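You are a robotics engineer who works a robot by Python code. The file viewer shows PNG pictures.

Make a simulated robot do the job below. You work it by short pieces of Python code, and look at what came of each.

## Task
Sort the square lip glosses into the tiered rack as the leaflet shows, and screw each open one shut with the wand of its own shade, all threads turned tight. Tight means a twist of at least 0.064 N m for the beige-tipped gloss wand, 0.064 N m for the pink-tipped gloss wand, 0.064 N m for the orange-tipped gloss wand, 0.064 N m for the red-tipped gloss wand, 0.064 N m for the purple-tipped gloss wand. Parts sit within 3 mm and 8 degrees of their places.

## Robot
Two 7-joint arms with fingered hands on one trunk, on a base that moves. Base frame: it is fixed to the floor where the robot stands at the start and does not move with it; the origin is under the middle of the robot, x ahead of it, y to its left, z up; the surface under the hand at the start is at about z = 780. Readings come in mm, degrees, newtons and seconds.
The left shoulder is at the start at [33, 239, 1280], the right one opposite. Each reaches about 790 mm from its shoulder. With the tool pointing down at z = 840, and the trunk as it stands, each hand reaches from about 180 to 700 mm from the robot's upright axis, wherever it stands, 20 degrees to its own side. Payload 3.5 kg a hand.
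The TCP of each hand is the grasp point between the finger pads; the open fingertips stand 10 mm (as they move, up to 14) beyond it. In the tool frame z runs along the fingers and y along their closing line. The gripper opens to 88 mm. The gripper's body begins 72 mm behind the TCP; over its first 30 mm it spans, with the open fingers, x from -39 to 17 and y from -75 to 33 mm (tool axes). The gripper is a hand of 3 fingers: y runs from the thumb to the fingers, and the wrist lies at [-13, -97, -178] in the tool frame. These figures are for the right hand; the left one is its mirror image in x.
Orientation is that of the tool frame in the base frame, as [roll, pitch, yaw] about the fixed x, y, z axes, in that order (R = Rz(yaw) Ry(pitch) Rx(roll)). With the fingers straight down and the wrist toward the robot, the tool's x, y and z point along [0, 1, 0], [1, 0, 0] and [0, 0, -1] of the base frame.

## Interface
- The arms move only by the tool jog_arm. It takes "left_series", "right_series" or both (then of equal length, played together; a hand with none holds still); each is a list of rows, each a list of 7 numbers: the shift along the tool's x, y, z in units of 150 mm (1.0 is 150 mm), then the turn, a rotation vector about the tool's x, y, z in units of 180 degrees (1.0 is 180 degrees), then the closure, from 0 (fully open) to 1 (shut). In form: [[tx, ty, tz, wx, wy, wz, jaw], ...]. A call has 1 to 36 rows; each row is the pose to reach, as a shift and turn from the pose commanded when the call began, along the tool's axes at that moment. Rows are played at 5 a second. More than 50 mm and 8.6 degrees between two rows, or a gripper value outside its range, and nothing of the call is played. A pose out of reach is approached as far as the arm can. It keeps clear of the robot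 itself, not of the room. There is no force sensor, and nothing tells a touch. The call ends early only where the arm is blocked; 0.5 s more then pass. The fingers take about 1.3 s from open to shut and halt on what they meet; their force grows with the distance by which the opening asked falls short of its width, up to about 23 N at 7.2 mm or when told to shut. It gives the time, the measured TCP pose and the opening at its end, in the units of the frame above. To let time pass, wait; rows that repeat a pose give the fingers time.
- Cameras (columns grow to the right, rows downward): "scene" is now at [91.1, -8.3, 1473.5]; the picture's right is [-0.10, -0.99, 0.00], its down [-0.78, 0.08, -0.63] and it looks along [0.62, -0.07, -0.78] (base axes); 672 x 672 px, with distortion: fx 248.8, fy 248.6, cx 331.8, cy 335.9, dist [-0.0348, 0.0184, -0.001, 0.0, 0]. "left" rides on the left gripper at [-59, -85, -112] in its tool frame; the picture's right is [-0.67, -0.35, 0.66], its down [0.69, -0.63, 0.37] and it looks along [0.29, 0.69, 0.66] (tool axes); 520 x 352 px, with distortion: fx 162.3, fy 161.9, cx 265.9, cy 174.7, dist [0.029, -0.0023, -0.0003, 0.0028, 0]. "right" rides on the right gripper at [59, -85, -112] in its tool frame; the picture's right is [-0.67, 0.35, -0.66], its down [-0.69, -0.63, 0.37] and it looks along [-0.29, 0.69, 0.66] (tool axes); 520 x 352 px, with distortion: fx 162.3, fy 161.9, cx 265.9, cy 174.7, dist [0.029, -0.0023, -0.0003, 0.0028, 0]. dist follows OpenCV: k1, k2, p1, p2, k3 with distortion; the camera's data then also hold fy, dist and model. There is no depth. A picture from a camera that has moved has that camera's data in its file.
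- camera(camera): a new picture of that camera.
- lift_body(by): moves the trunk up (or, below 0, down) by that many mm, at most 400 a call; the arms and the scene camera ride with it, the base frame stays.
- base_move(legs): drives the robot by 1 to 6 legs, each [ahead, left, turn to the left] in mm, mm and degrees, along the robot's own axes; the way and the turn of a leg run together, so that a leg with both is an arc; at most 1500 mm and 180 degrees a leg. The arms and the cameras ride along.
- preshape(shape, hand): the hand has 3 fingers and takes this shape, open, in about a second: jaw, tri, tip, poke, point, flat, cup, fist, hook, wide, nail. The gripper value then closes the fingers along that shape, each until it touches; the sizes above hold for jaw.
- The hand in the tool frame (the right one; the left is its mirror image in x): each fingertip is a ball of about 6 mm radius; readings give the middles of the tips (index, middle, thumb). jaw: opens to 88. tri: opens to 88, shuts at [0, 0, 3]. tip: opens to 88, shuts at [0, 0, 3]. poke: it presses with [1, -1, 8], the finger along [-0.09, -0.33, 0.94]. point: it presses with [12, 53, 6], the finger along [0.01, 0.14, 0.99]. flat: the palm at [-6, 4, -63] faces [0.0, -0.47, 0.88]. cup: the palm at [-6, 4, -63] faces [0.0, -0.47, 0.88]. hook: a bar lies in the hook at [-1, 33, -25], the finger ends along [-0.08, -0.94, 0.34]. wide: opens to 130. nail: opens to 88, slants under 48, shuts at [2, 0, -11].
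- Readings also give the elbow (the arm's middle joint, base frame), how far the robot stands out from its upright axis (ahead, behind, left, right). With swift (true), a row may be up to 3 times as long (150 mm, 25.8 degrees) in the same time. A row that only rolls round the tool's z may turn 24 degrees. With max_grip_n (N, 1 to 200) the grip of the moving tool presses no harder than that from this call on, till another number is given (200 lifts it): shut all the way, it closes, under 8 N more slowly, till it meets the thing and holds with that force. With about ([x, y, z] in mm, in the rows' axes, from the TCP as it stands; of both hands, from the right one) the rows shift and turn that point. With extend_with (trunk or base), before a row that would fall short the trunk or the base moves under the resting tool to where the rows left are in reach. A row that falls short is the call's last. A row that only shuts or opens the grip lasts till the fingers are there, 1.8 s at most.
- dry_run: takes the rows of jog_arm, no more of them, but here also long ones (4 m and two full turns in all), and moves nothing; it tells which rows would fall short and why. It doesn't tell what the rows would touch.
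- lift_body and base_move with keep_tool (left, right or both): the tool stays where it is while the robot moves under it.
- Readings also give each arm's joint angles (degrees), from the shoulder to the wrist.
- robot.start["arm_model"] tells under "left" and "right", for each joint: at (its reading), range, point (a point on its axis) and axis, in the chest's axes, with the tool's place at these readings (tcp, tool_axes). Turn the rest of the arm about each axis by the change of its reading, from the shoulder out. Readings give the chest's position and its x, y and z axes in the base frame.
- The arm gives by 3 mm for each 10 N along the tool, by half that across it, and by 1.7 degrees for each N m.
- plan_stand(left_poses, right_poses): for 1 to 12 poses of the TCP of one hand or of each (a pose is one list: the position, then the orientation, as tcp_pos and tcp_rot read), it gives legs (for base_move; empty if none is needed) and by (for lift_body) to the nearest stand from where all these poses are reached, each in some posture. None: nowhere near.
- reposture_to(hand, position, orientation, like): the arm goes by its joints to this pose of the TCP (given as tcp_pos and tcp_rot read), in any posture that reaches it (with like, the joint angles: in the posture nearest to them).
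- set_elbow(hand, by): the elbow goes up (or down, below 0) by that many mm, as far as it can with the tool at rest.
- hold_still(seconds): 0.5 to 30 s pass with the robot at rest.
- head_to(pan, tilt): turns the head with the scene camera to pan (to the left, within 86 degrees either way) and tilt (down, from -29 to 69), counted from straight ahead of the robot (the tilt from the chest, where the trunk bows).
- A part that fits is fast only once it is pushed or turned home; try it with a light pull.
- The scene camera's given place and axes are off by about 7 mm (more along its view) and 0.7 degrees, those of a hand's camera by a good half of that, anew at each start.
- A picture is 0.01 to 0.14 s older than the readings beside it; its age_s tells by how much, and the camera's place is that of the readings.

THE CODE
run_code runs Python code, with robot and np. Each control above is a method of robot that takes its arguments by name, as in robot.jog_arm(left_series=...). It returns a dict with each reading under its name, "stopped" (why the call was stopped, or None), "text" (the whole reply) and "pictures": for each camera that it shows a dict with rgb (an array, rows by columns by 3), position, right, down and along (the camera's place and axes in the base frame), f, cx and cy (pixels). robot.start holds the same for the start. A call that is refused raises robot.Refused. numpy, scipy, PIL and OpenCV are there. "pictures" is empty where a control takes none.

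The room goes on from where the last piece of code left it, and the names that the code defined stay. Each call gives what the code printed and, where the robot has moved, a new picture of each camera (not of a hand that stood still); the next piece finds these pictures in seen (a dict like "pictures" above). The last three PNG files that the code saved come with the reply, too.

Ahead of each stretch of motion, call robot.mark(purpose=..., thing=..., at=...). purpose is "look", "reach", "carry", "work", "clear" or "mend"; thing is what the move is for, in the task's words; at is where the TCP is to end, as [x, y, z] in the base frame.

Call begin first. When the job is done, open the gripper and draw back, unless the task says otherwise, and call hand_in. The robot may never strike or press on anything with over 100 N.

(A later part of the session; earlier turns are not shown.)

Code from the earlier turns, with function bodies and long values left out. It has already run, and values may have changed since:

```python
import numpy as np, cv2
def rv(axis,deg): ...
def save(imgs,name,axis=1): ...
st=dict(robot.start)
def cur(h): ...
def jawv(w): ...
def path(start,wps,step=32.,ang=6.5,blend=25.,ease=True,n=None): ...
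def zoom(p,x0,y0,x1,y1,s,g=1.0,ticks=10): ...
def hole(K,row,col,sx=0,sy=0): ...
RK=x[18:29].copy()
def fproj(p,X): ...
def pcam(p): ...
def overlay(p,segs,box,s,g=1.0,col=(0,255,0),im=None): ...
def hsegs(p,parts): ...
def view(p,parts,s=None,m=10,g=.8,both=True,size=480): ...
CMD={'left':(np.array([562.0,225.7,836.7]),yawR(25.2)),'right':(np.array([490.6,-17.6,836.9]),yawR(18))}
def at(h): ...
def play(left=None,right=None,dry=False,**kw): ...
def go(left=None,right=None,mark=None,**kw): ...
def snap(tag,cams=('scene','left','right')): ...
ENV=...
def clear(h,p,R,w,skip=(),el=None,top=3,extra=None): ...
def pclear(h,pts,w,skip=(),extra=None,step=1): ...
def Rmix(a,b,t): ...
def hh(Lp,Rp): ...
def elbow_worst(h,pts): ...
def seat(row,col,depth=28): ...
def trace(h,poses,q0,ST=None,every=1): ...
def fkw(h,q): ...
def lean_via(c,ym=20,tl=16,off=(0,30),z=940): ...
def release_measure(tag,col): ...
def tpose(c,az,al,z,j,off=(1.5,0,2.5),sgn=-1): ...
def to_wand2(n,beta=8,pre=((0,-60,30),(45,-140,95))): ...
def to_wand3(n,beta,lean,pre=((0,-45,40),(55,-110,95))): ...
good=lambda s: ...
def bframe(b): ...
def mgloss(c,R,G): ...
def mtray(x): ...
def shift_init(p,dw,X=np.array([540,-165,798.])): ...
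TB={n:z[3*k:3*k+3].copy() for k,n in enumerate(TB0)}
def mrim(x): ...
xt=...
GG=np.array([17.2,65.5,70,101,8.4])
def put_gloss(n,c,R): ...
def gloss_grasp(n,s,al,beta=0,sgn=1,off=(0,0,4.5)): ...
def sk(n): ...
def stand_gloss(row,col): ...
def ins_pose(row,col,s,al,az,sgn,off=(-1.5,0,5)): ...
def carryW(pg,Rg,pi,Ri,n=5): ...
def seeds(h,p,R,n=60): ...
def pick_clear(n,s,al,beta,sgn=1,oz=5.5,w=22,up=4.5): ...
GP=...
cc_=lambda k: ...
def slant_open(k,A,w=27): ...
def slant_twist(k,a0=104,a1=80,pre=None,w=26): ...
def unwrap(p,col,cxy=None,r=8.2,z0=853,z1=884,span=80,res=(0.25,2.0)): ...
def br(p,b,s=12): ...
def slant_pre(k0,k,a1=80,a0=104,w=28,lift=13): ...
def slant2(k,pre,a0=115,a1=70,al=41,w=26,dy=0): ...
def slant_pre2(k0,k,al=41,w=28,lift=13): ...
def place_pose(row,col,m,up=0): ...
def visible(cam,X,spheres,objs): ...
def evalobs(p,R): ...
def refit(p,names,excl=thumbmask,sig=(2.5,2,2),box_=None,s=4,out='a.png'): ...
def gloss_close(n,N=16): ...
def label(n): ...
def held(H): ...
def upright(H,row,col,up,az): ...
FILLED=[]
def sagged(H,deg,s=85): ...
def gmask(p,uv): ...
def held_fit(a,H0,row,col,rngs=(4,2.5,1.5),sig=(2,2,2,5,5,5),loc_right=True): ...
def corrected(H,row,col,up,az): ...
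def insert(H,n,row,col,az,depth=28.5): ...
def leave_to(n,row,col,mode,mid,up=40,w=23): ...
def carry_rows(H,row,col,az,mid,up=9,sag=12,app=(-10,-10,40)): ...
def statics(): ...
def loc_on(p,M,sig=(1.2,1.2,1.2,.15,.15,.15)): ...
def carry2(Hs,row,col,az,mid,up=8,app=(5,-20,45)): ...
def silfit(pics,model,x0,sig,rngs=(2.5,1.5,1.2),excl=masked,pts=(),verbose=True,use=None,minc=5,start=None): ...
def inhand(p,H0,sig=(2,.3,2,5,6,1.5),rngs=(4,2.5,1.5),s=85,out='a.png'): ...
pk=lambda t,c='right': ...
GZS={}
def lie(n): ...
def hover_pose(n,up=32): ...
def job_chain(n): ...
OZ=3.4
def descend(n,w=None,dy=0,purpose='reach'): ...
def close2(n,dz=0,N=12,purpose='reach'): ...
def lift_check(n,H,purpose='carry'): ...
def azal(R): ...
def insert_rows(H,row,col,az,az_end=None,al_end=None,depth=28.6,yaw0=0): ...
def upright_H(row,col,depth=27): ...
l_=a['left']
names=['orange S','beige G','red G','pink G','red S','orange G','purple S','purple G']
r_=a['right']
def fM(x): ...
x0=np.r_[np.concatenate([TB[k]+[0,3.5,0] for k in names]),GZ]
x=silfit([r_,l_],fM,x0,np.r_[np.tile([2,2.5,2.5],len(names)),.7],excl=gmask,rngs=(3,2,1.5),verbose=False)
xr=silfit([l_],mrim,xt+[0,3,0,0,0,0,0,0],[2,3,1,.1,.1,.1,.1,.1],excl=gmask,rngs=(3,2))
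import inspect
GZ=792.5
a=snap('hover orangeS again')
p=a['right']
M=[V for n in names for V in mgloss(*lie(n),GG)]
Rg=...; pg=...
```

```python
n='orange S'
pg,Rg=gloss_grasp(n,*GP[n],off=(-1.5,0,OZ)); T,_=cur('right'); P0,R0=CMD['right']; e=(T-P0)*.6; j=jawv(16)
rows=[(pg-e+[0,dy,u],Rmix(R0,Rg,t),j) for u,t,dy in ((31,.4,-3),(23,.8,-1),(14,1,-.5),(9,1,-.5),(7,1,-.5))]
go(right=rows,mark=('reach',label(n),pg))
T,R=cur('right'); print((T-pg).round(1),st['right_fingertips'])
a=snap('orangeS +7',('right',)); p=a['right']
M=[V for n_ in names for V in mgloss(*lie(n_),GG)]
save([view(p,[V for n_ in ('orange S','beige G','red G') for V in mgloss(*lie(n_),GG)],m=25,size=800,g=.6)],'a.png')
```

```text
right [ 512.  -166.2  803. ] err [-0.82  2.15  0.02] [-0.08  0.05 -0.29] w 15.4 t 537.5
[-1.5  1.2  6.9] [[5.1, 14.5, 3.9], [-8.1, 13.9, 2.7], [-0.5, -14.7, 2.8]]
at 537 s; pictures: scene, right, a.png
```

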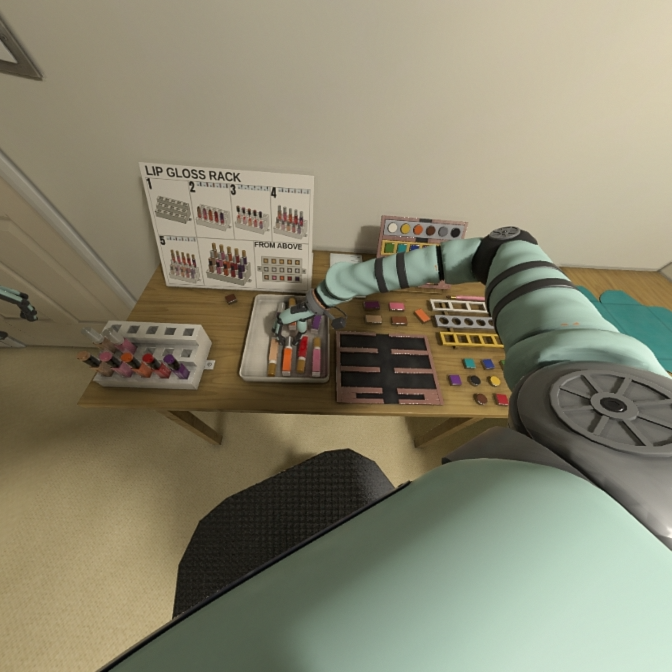

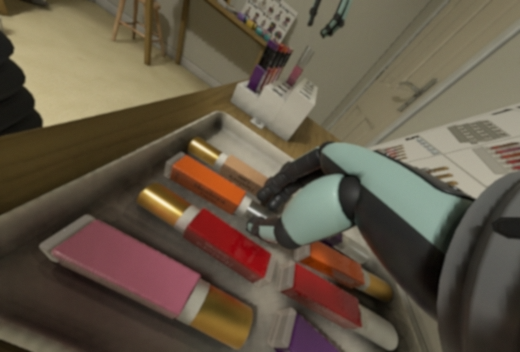

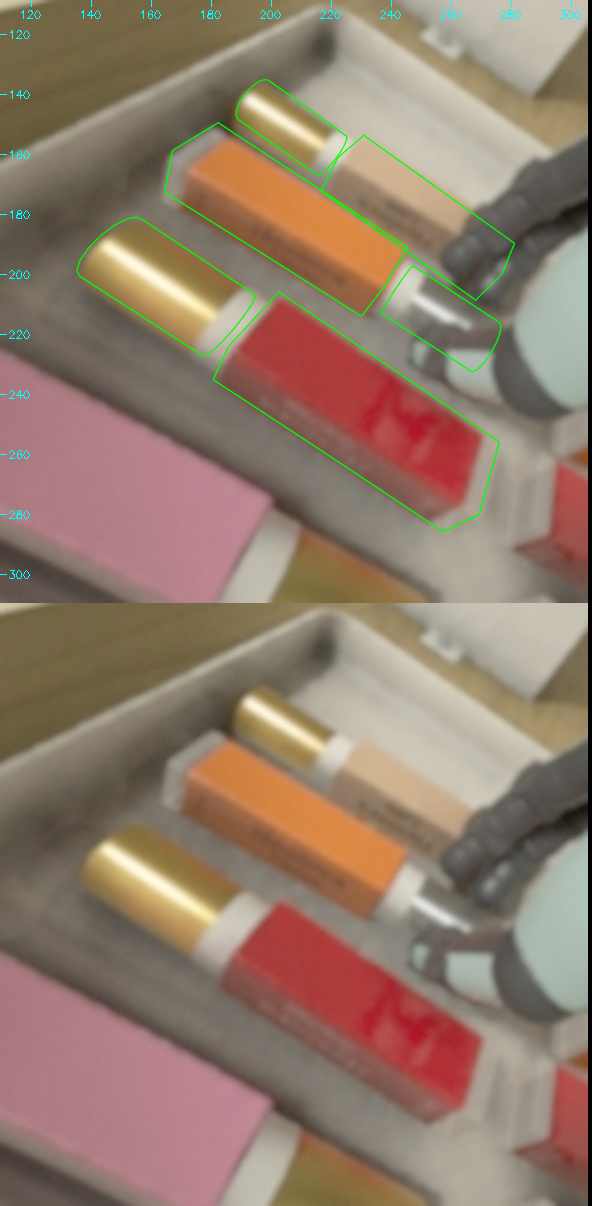

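```python
P0,R0=CMD['right']; T,_=cur('right'); e=np.array([-.5,1.5,0])
rows=[(P0+[.5,1,-.5],R0,jawv(22)),(P0+[1,2,-1],R0,jawv(28)),(P0+[1,2,-1],R0,jawv(28)),(pg-e+[0,.5,4],R0,jawv(21)),(pg-e+[0,0,1.5],R0,jawv(21)),(pg-e,R0,jawv(21))]
go(right=rows,mark=('reach',label(n),pg))
T,R=cur('right'); print((T-pg).round(1),st['right_fingertips'])
a=snap('orangeS down',('right',)); p=a['right']
r_=refit(p,['orange S','beige G','red G'],excl=gmask)
```

```text
right [ 513.7 -168.   796.8] err [-0.33  0.9   0.66] [-0.08  0.05 -0.29] w 19.6 t 538.8
[ 0.2 -0.6  0.7] [[5.2, 17.0, 4.2], [-8.5, 16.2, 4.0], [0.7, -17.1, 2.1]]
orange S [-0.1 -3.6  2.5]
beige G [0.5 1.8 3.9]
red G [-0.1  1.5  1.2]
at 539 s; pictures: scene, right, a.png
```

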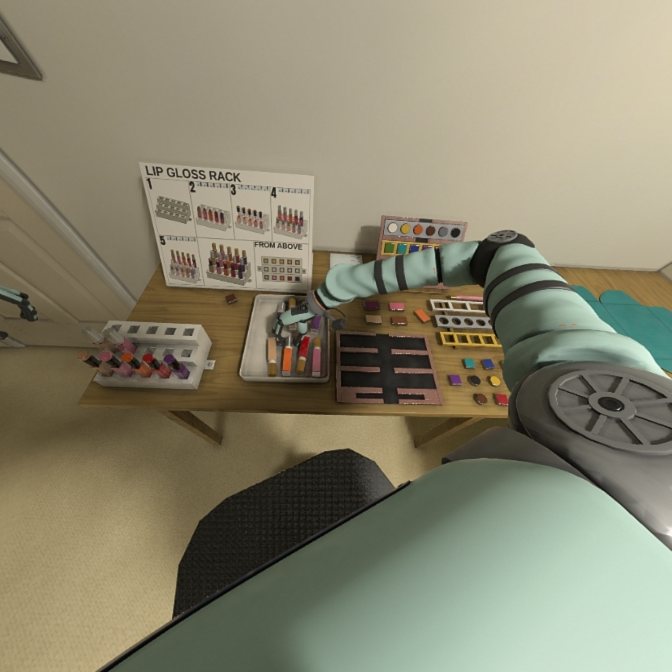

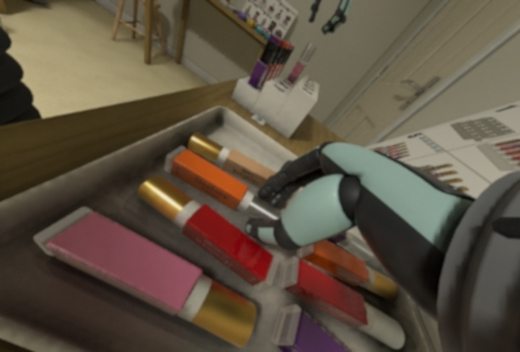

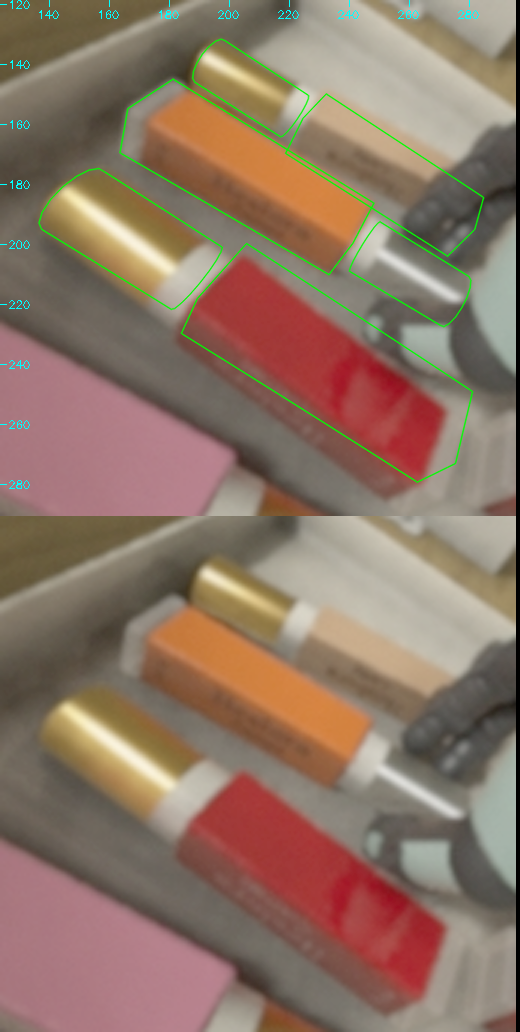

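```python
H=close2(n,-0.8)
```

```text
right [ 515.4 -169.   795.9] err [ 1.37 -0.1   0.56] [-0.27  0.04 -0.44] w 12.6 t 540.0
[[4.9, 11.0, 4.0], [-9.3, 11.6, 2.9], [1.3, -13.1, 2.2]]
orange S closed grip point in tool [ 1.2 -0.7  3.6] axis z at x=-2: 2.8 alpha 75.5 turn [-1.8  0.5  0.3] tips 24.4
at 540 s; pictures: scene, right, a.png
```

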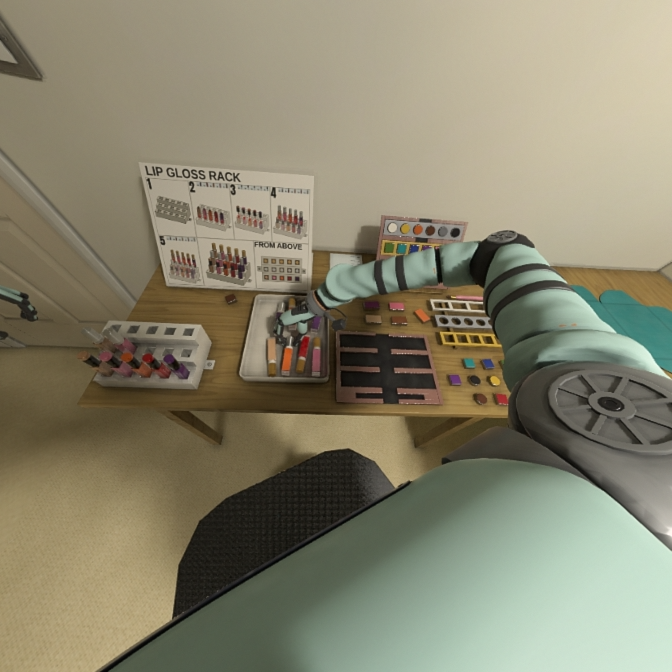

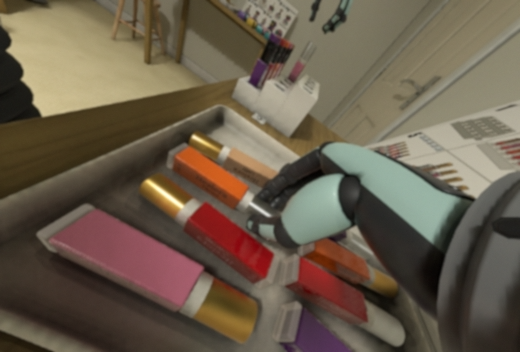

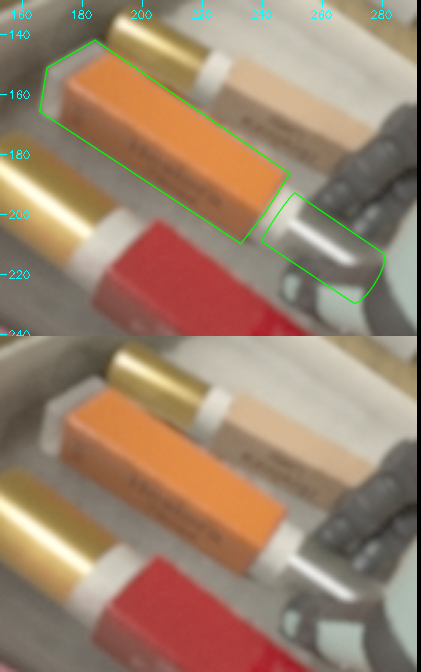

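```python
H1=lift_check(n,H)
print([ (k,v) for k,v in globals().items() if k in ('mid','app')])
```

```text
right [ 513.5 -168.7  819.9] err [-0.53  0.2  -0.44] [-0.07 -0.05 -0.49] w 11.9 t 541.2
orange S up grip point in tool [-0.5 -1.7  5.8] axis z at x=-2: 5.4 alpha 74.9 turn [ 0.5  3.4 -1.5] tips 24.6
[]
at 541 s; pictures: scene, right, a.png
```

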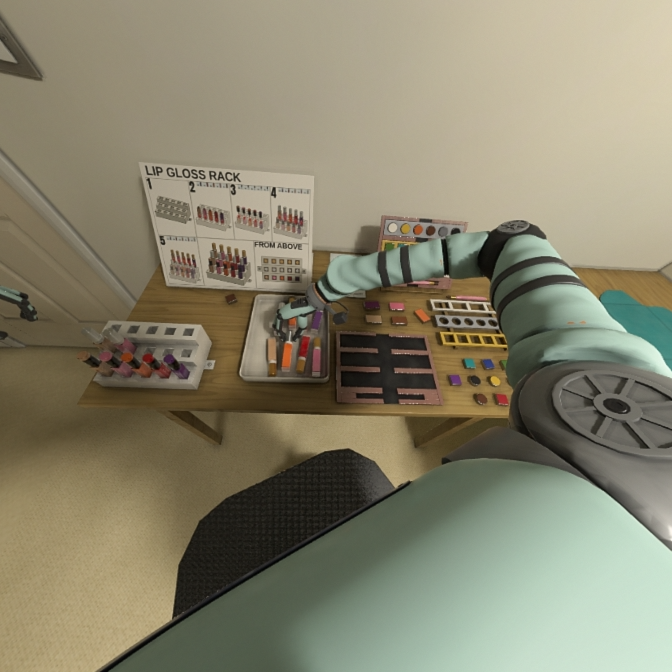

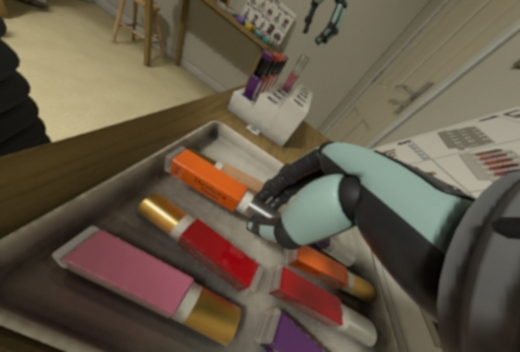

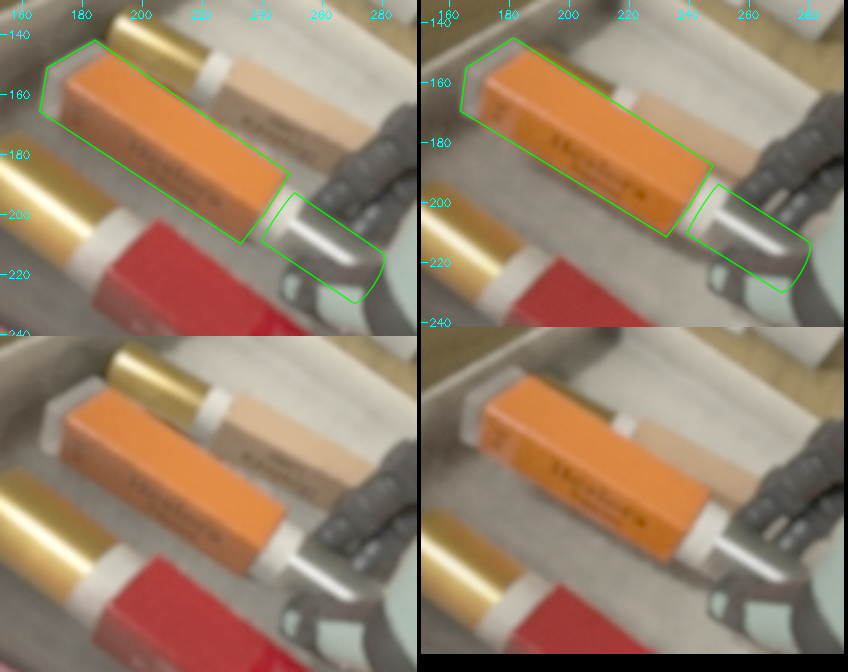

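```python
Hm=((H[0]+H1[0])/2,Rmix(H[1],H1[1],.5)); Hs=sagged(Hm,2)
tgt,Rt=upright(Hs,1,2,8,8); print(tgt,azal(Rt),hole(RK,1,2),st['right_joints'] if 'right_joints' in st else st.keys())
for mid in ((505,-50,945),(490,-30,960)):
    try: Rp=carry2(Hs,1,2,8,mid,app=(-5,-25,45))
    except AssertionError as ex: print('no',mid)
```

```text
[439.05 130.03 930.7 ] (np.float64(7.299765743819271), np.float64(73.22492603001703)) [443.57 129.38 836.02] dict_keys(['stopped', 'text', 't', 'left_tcp_pos', 'left_tcp_rot', 'left_grip_width', 'left_shape', 'left_fingertips', 'left_joint angles', 'left_elbow', 'right_tcp_pos', 'right_tcp_rot', 'right_grip_width', 'right_shape', 'right_fingertips', 'right_joint angles', 'right_elbow', 'trunk travel left (down, up)', 'robot x, y, heading', 'stands out', 'chest position', 'chest axes', 'head pan, tilt', 'pictures', 'arm_model', "left joints allow a turn about the tool's z of", "right joints allow a turn about the tool's z of"])
22 held (16, (10.6, 'tier2', 'held')) (100, 19) (array([ 331., -402.,  874.,  439.]), np.float64(371.0), np.float64(503.0)) True [(-0.5, 'c_pink', 'idx1'), (3.5, 'g_r11cap', 'mid0'), (6.1, 'c_red', 'th1')]
22 held (16, (10.6, 'tier2', 'held')) (100, 19) (array([ 331., -402.,  874.,  439.]), np.float64(374.0), np.float64(503.0)) True [(-0.5, 'c_pink', 'idx1'), (3.5, 'g_r11cap', 'mid0'), (6.1, 'c_red', 'th1')]
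at 541 s; pictures: scene
```

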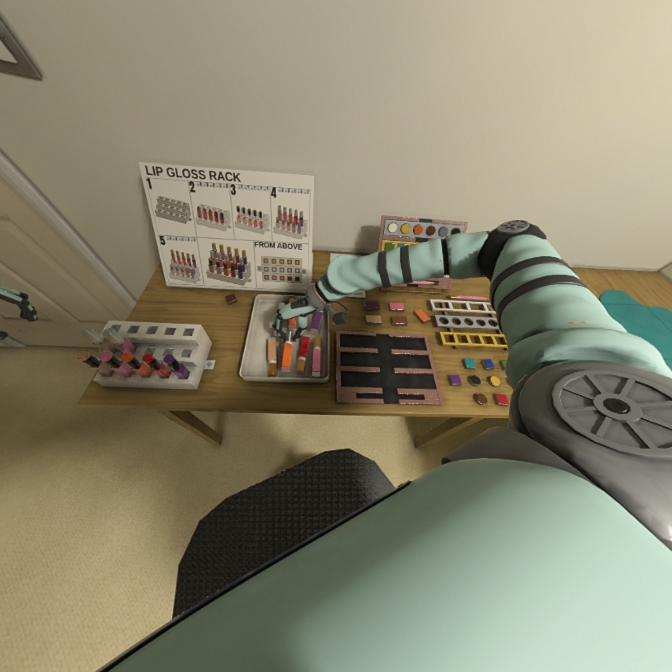

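```python
Rp=carry2(Hs,1,2,8,(500,-40,945),app=(-5,-25,45))
go(right=Rp,mark=('carry',label(n),ins_pose(1,2,85,70,8,1)[0]))
a=snap('orangeS over',('left','right')); H2=held_fit(a,Hs,1,2); print(st['right_fingertips'])
```

```text
22 held (16, (10.6, 'tier2', 'held')) (100, 19) (array([ 331., -402.,  874.,  439.]), np.float64(374.0), np.float64(503.0)) True [(-0.5, 'c_pink', 'idx1'), (3.5, 'g_r11cap', 'mid0'), (6.1, 'c_red', 'th1')]
right [440.  131.3 931.8] err [0.95 1.27 1.1 ] [-0.09  0.11 -0.11] w 11.0 t 547.2
loc left [ 0.47 -0.35  0.17  0.05  0.03 -0.  ] 52 0.79
loc right [ 0.87 -0.33 -0.85 -0.01  0.01 -0.02] 28 0.69
[-1.18 -0.07 -0.49 -2.47 -0.22  9.75] sd [0.27 0.24 0.19 0.34 0.35 1.56] n [34, 57] rms 0.45
foot-hole [ 0.26 -2.58  8.7 ] lean [-0.3  2.5] yaw 9.6 alpha 73.1
[[5.7, 11.5, 3.7], [-8.7, 12.5, 3.6], [0.1, -14.1, 3.2]]
at 547 s; pictures: scene, right, a.png
```

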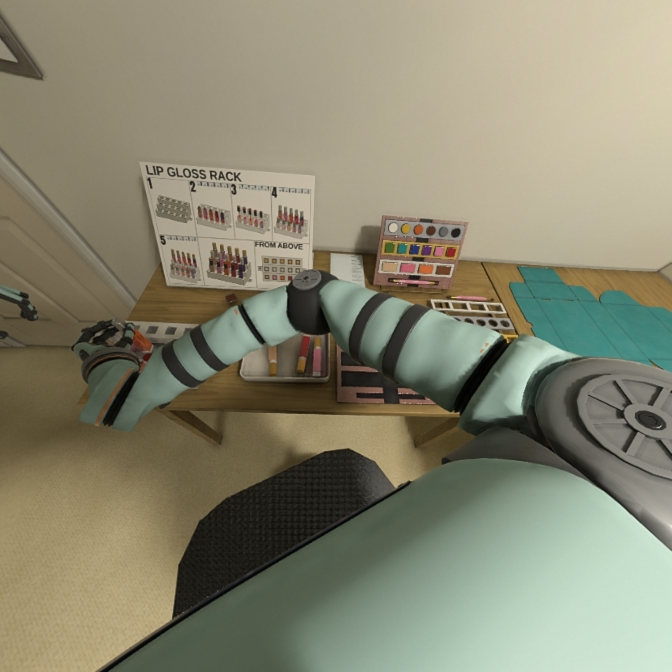

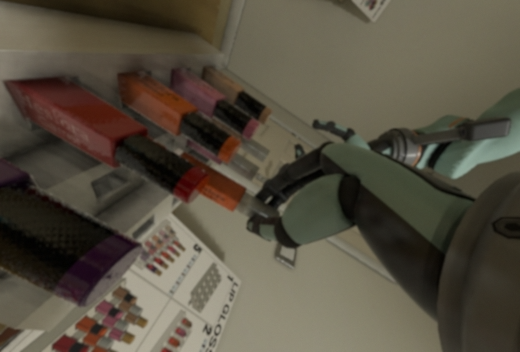

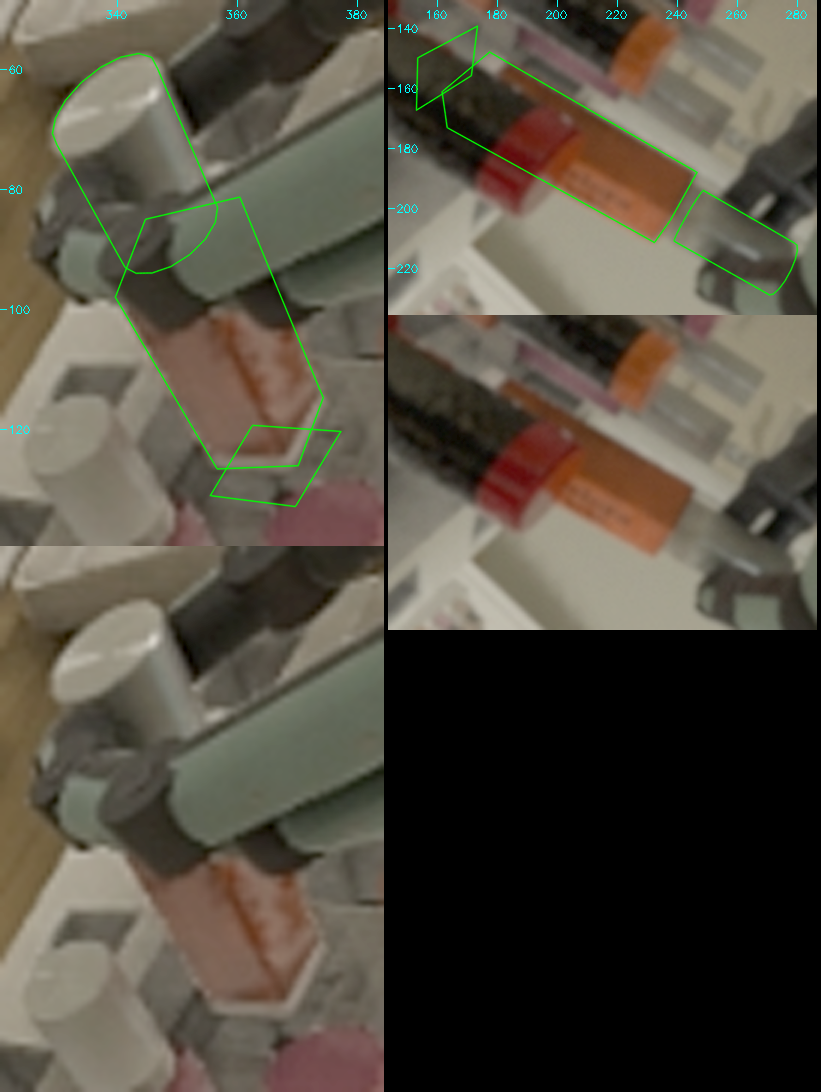

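```python
def edges_view(a,H,out='a.png'):
    T,R=cur('right'); c,Rb=T+R@H[0],R@H[1]; q=[c+Rb@[sx*8.6,sy*8.6,z] for z in (0,65.5) for sx,sy in((1,1),(1,-1),(-1,-1),(-1,1))]; ims=[]
    for p in a.values():
        cp=np.array(p['position']); sg=[]
        k=np.argsort([np.linalg.norm(q[i]-cp) for i in range(4)])[:3]
        sg=[(q[i],q[i+4]) for i in k]; u=fproj(pcam(p),np.array(q)); b=tuple(np.r_[np.maximum(u.min(0)-6,0),np.minimum(u.max(0)+6,[520,352])].astype(int)); s=int(520/max(b[2]-b[0],b[3]-b[1]))
        ims.append(np.concatenate([overlay(p,sg,b,s,.65),zoom(p,*b,s,.65,0)],0))
    save(ims,out)
edges_view(a,H2)
for az_e in (None,3,7,11):
    for al_e in (70,66,62): print(az_e,al_e,end=' '); _=insert_rows(H2,1,2,0,az_e,al_e,27.5)
```

```text
None 70 az,alpha [-1.6 73.2] -> [-1.6 70. ] clear (10, (3.1, 'c_pink', 'idx1')) open [(1.4, 'g_r11cap', 'mid0'), (2.9, 'c_pink', 'idx1')]
None 66 az,alpha [-1.6 73.2] -> [-1.6 66. ] clear (10, (3.7, 'g_r11cap', 'mid1')) open [(1.1, 'g_r11cap', 'mid0'), (5.2, 'c_pink', 'idx1')]
None 62 az,alpha [-1.6 73.2] -> [-1.6 62. ] clear (10, (3.3, 'g_r11cap', 'mid1')) open [(0.7, 'g_r11cap', 'mid1'), (7.5, 'c_pink', 'idx1')]
3 70 az,alpha [-1.6 73.2] -> [ 3. 70.] clear (10, (3.2, 'c_pink', 'idx1')) open [(2.8, 'c_pink', 'idx1'), (2.8, 'g_r11cap', 'mid0')]
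3 66 az,alpha [-1.6 73.2] -> [ 3. 66.] clear (9, (5.0, 'g_r11cap', 'mid0')) open [(2.2, 'g_r11cap', 'mid0'), (5.1, 'c_pink', 'idx1')]
3 62 az,alpha [-1.6 73.2] -> [ 3. 62.] clear (10, (4.5, 'g_r11cap', 'mid0')) open [(1.7, 'g_r11cap', 'mid0'), (7.3, 'c_pink', 'idx1')]
7 70 az,alpha [-1.6 73.2] -> [ 7. 70.] clear (10, (3.7, 'c_pink', 'idx1')) open [(3.0, 'c_pink', 'idx1'), (4.2, 'g_r11cap', 'mid0')]
7 66 az,alpha [-1.6 73.2] -> [ 7. 66.] clear (10, (5.8, 'c_pink', 'idx1')) open [(3.5, 'g_r11cap', 'mid0'), (5.2, 'c_pink', 'idx1')]
7 62 az,alpha [-1.6 73.2] -> [ 7. 62.] clear (9, (5.5, 'g_r11cap', 'mid0')) open [(2.9, 'g_r11cap', 'mid0'), (7.3, 'c_pink', 'idx1')]
11 70 az,alpha [-1.6 73.2] -> [11. 70.] clear (10, (4.7, 'c_pink', 'idx1')) open [(3.6, 'c_pink', 'idx1'), (5.8, 'g_r11cap', 'mid0')]
11 66 az,alpha [-1.6 73.2] -> [11. 66.] clear (10, (6.6, 'c_pink', 'idx1')) open [(5.0, 'g_r11cap', 'mid0'), (5.7, 'c_pink', 'idx1')]
11 62 az,alpha [-1.6 73.2] -> [11. 62.] clear (10, (6.6, 'g_r11cap', 'mid0')) open [(4.2, 'g_r11cap', 'mid0'), (7.6, 'c_pink', 'idx1')]
at 547 s; pictures: a.png
```

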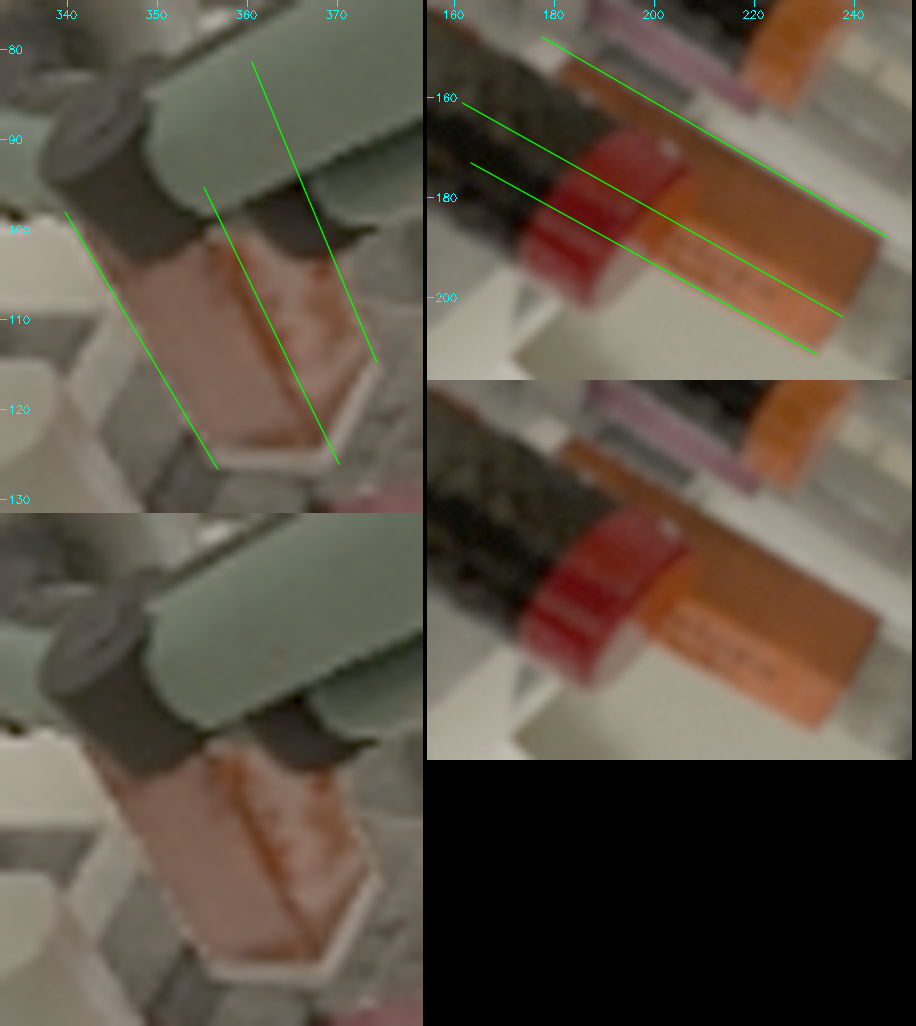

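```python
H2b=(H2[0],H2[1]@rv([0,0,1],-6)); edges_view(a,H2b)
rows=insert_rows(H2b,1,2,0,6,66,27.5)
```

```text
az,alpha [ 4.4 73.2] -> [ 6. 66.] clear (10, (5.6, 'c_pink', 'idx1')) open [(3.2, 'g_r11cap', 'mid0'), (5.1, 'c_pink', 'idx1')]
at 547 s; pictures: a.png
```

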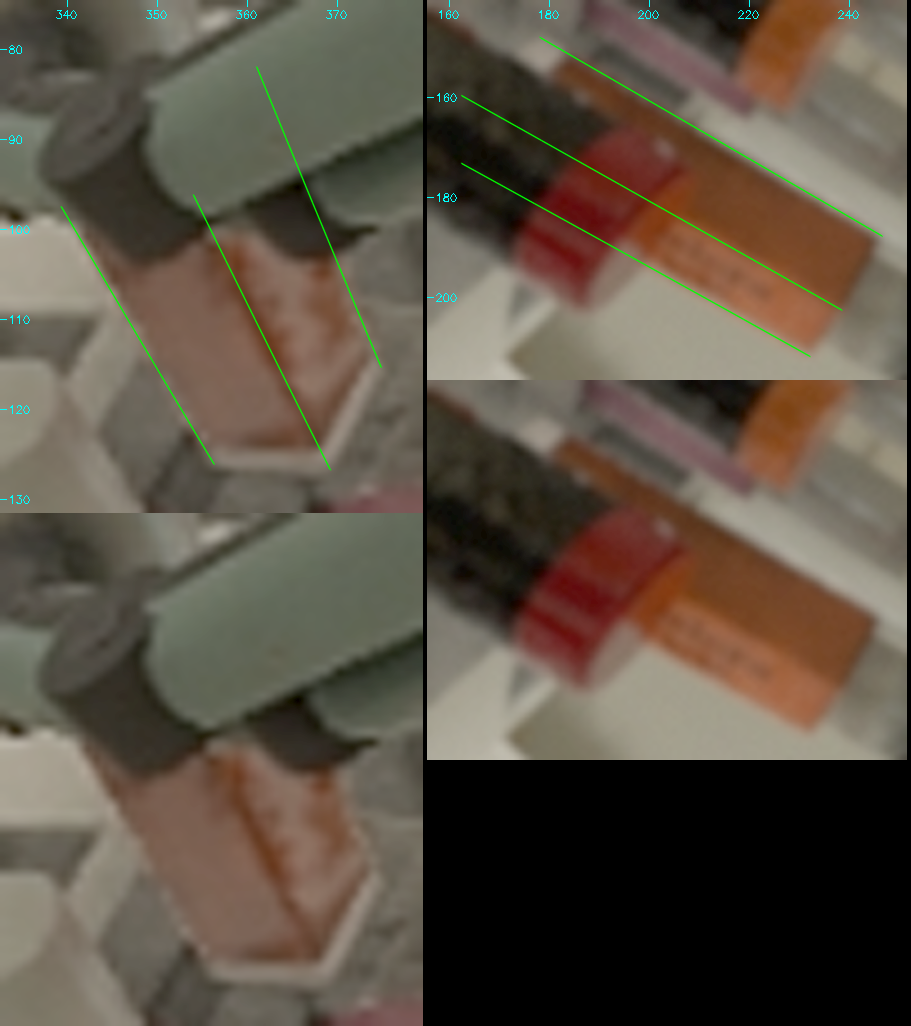

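```python
rows=insert_rows(H2b,1,2,0,8,66,27.5)
go(right=rows[:4],mark=('carry',label(n),rows[-1][0]))
a=snap('orangeS -4',('left','right')); H3=held_fit(a,H2b,1,2,sig=(1.5,1.5,2,3,3,2)); print(st['right_fingertips'], (H3[0]-H2b[0]).round(1))
```

```text
az,alpha [ 4.4 73.2] -> [ 8. 66.] clear (10, (5.9, 'c_pink', 'idx1')) open [(3.9, 'g_r11cap', 'mid0'), (5.3, 'c_pink', 'idx1')]
right [439.6 131.  918.6] err [0.25 2.05 0.47] [-0.07 -0.05 -0.16] w 11.1 t 548.5
loc left [ 0.5  -0.39  0.18  0.07  0.04 -0.  ] 51 0.74
loc right [ 1.68 -1.   -0.54  0.01  0.04  0.01] 33 0.77
[ 0.06 -0.18  0.38 -0.11 -0.49  0.71] sd [0.3  0.25 0.19 0.26 0.3  1.84] n [26, 48] rms 0.37
foot-hole [ 0.34  0.45 -4.24] lean [-0.7  0.1] yaw 0.7 alpha 72.6
[[5.1, 11.0, 3.3], [-8.7, 12.5, 3.6], [0.1, -14.1, 3.2]] [-0.6 -0.4  0.6]
at 548 s; pictures: scene, right, a.png
```

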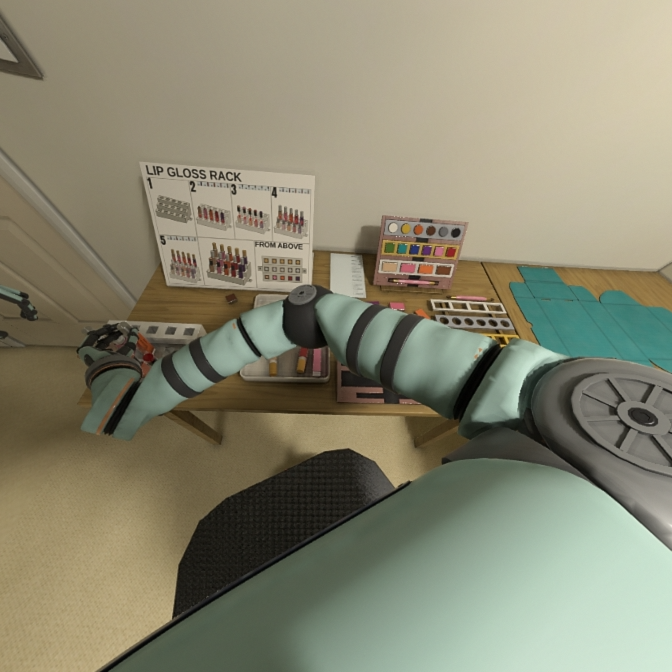

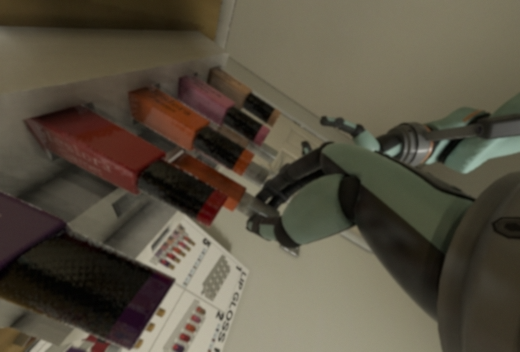

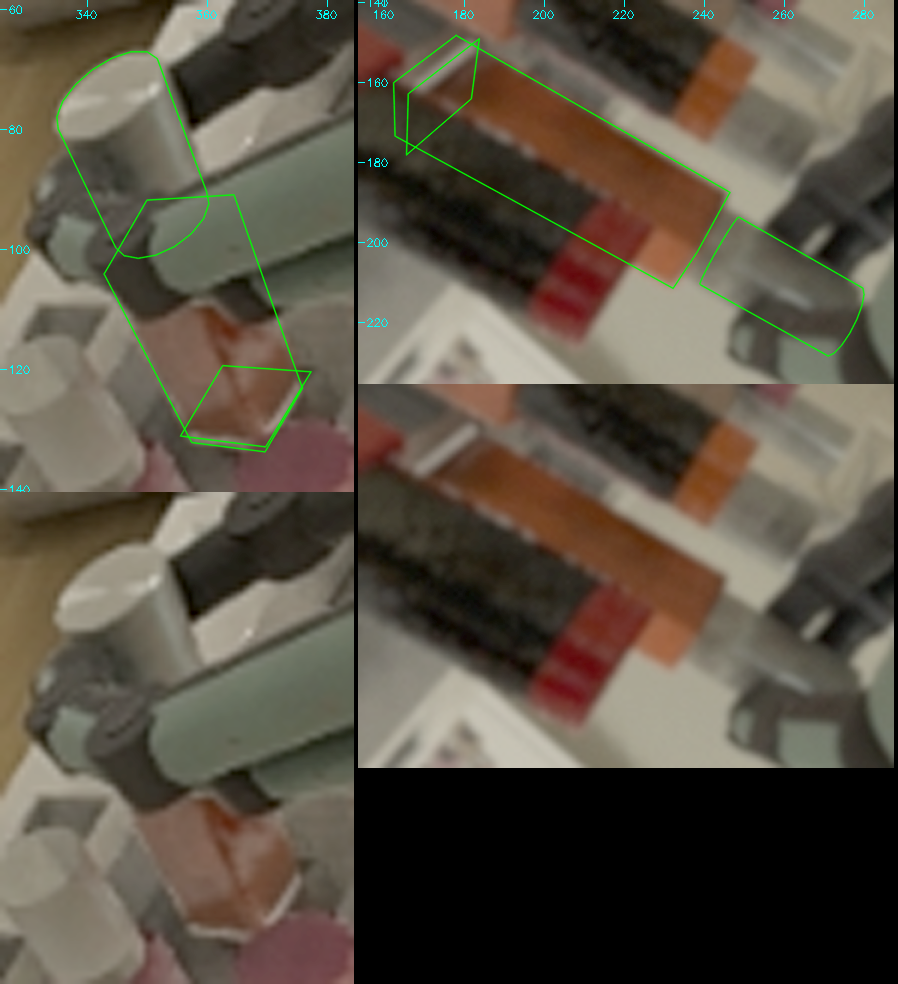

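```python
go(right=rows[4:],mark=('carry',label(n),rows[-1][0]))
a=snap('orangeS seated',('left','right')); H4=held_fit(a,upright_H(1,2),1,2,sig=(1.5,1.5,2,3,3,2)); print(st['right_fingertips'])
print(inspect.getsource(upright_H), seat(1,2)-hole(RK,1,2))
```

```text
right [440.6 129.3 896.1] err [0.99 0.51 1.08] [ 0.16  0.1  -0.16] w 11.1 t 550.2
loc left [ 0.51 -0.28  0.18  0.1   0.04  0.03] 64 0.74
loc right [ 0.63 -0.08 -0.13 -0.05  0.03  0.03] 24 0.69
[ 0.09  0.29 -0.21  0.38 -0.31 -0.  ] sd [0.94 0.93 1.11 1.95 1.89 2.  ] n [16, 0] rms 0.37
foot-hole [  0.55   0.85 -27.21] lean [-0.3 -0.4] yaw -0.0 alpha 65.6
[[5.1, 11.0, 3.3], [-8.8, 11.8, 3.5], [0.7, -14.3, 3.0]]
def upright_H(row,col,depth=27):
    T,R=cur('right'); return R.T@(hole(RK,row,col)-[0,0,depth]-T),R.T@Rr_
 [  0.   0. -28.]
at 550 s; pictures: scene, right, a.png
```

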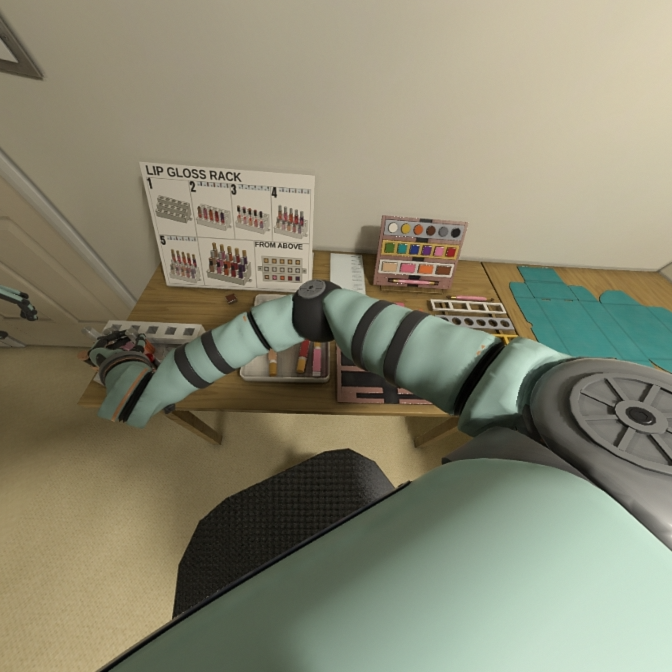

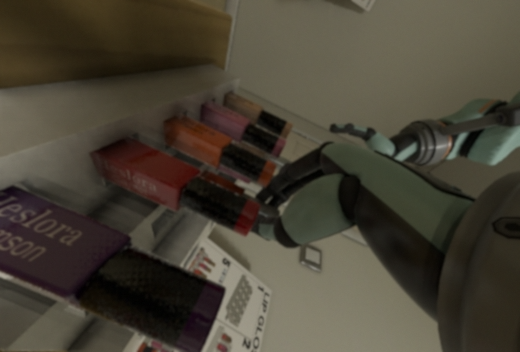

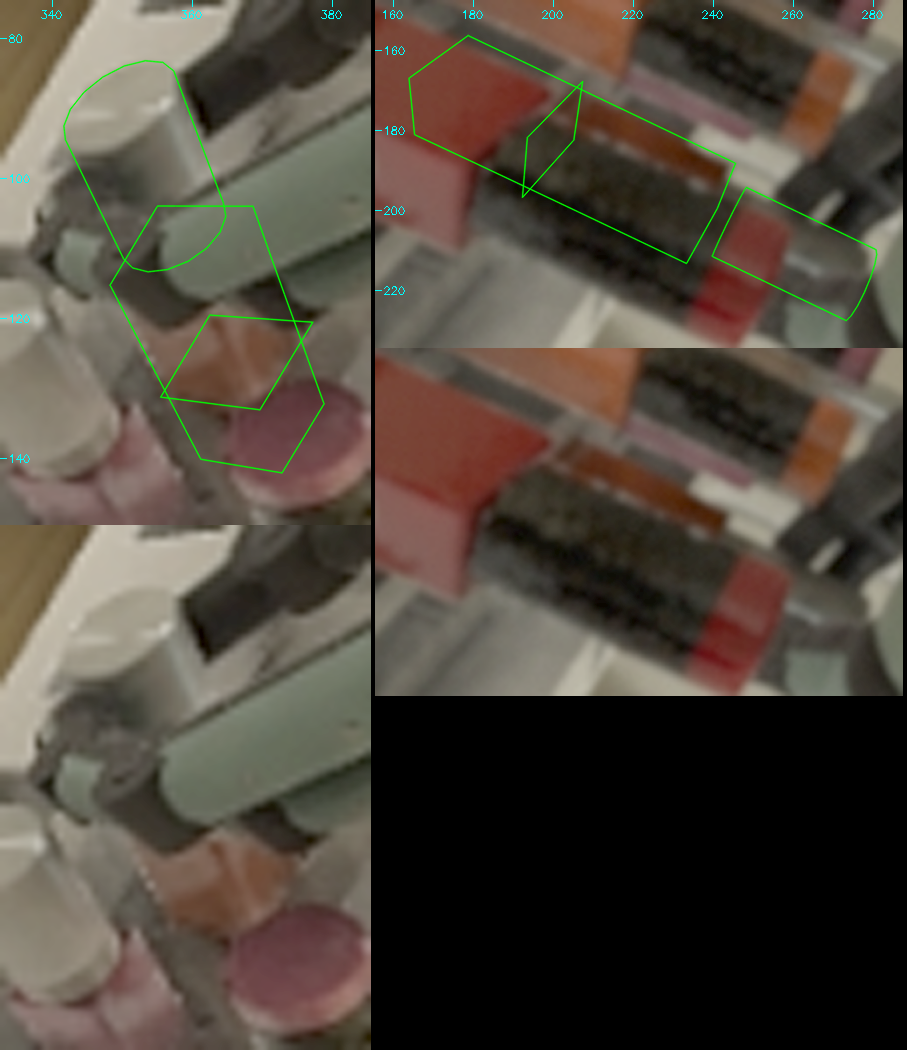

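```python
def leaveA(n,row,col,mid,up=35,w=21):
    if (row,col) not in FILLED: FILLED.append((row,col)); stand_gloss(row,col)
    p0,R0=CMD['right']; j0=jawv(19.5); j=jawv(w); ph,Rh=hover_pose(n,up)
    W=[(p0+[-2,0,48],R0,j0),(np.array(mid,float),Rmix(R0,Rh,.55),j0),(ph+[0,0,35],Rmix(R0,Rh,.96),j),(ph,Rh,j)]
    Rp=[(p0,R0,j0),(p0+[0,0,4],R0,j0)]+path((p0+[0,0,4],R0,j0),W,step=36,ang=6.8,blend=20)
    print(len(Rp),pclear('right',Rp[:6],w,skip=['g_r%d%d'%(row,col)]),pclear('right',Rp[4:],w),hh([at('left')],Rp),elbow_worst('right',Rp)); return Rp
n='red S'
Rp=leaveA(n,1,2,(520,-20,965),w=23); print(Rp[-1][0], play(None,Rp,dry=True))
```

```text
22 (0, (4.1, 'g_r11cap', 'mid0')) (0, (16.0, 'g_r12cap', 'idx0')) (101, 4) (array([ 242., -265.,  913.,  506.]), np.float64(420.0), np.float64(539.0))
[ 633.14 -195.93  831.14] True
at 550 s; pictures: scene
```

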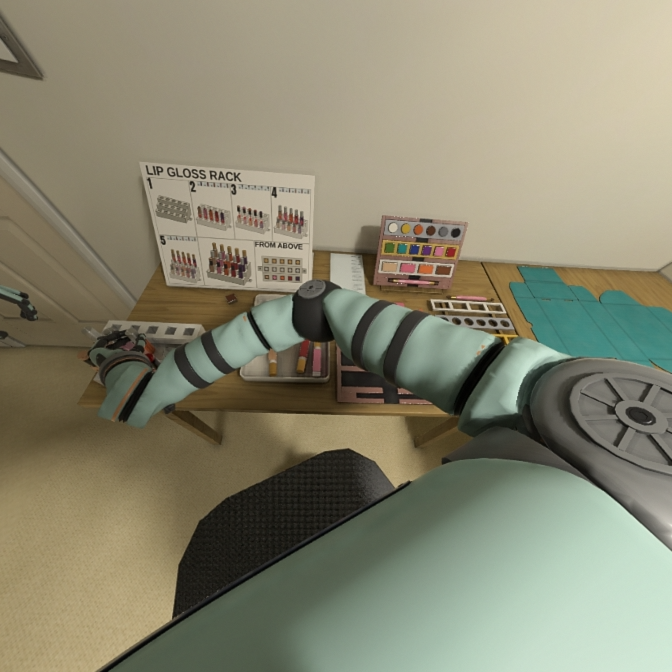

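```python
def leave_go(Rp,old,new,k=5):
    assert play(None,Rp,dry=True)
    robot.mark(purpose='reach',thing=label(new),at=[float(v) for v in gloss_grasp(new,*GP[new],off=(-1.5,0,OZ))[0]]) if False else None
    robot.mark(purpose='clear',thing=label(old),at=[float(v) for v in Rp[k-1][0]]); play(None,Rp[:k])
    robot.mark(purpose='reach',thing=label(new),at=[float(v) for v in gloss_grasp(new,*GP[new],off=(-1.5,0,OZ))[0]]); play(None,Rp[k:])
j0=jawv(19.5)
robot.mark(purpose='clear',thing=label('orange S'),at=[float(v) for v in Rp[0][0]]); play(None,Rp[:1])
go(right=Rp[1:],mark=('reach',label(n),gloss_grasp(n,*GP[n],off=(-1.5,0,OZ))[0]))
TB.pop('orange S'); a=snap('hover redS'); names=list(TB)
r_=refit(a['right'],['red S','orange G','purple G','red G'],excl=gmask,sig=(2.5,3,3))
save([view(a['scene'],[V for n_ in names for V in mgloss(*lie(n_),GG)],m=12,size=700,g=.6)],'b.png')
```

```text
right [440.6 130.3 894.9] err [ 0.99  1.51 -0.12] [ 0.16  0.2  -0.16] w 17.1 t 551.2
right [ 633.7 -194.4  830.6] err [ 0.56  1.53 -0.54] [ 0.11  0.06 -0.02] w 19.9 t 556.4
red S [-0.1  0.2 -0.3]
orange G [ 0.1  3.7 -1.6]
purple G [-0.9 -0.2 -0.3]
red G [ 0.1 -5.3 -3.6]
at 556 s; pictures: scene, right, a.png, b.png
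```

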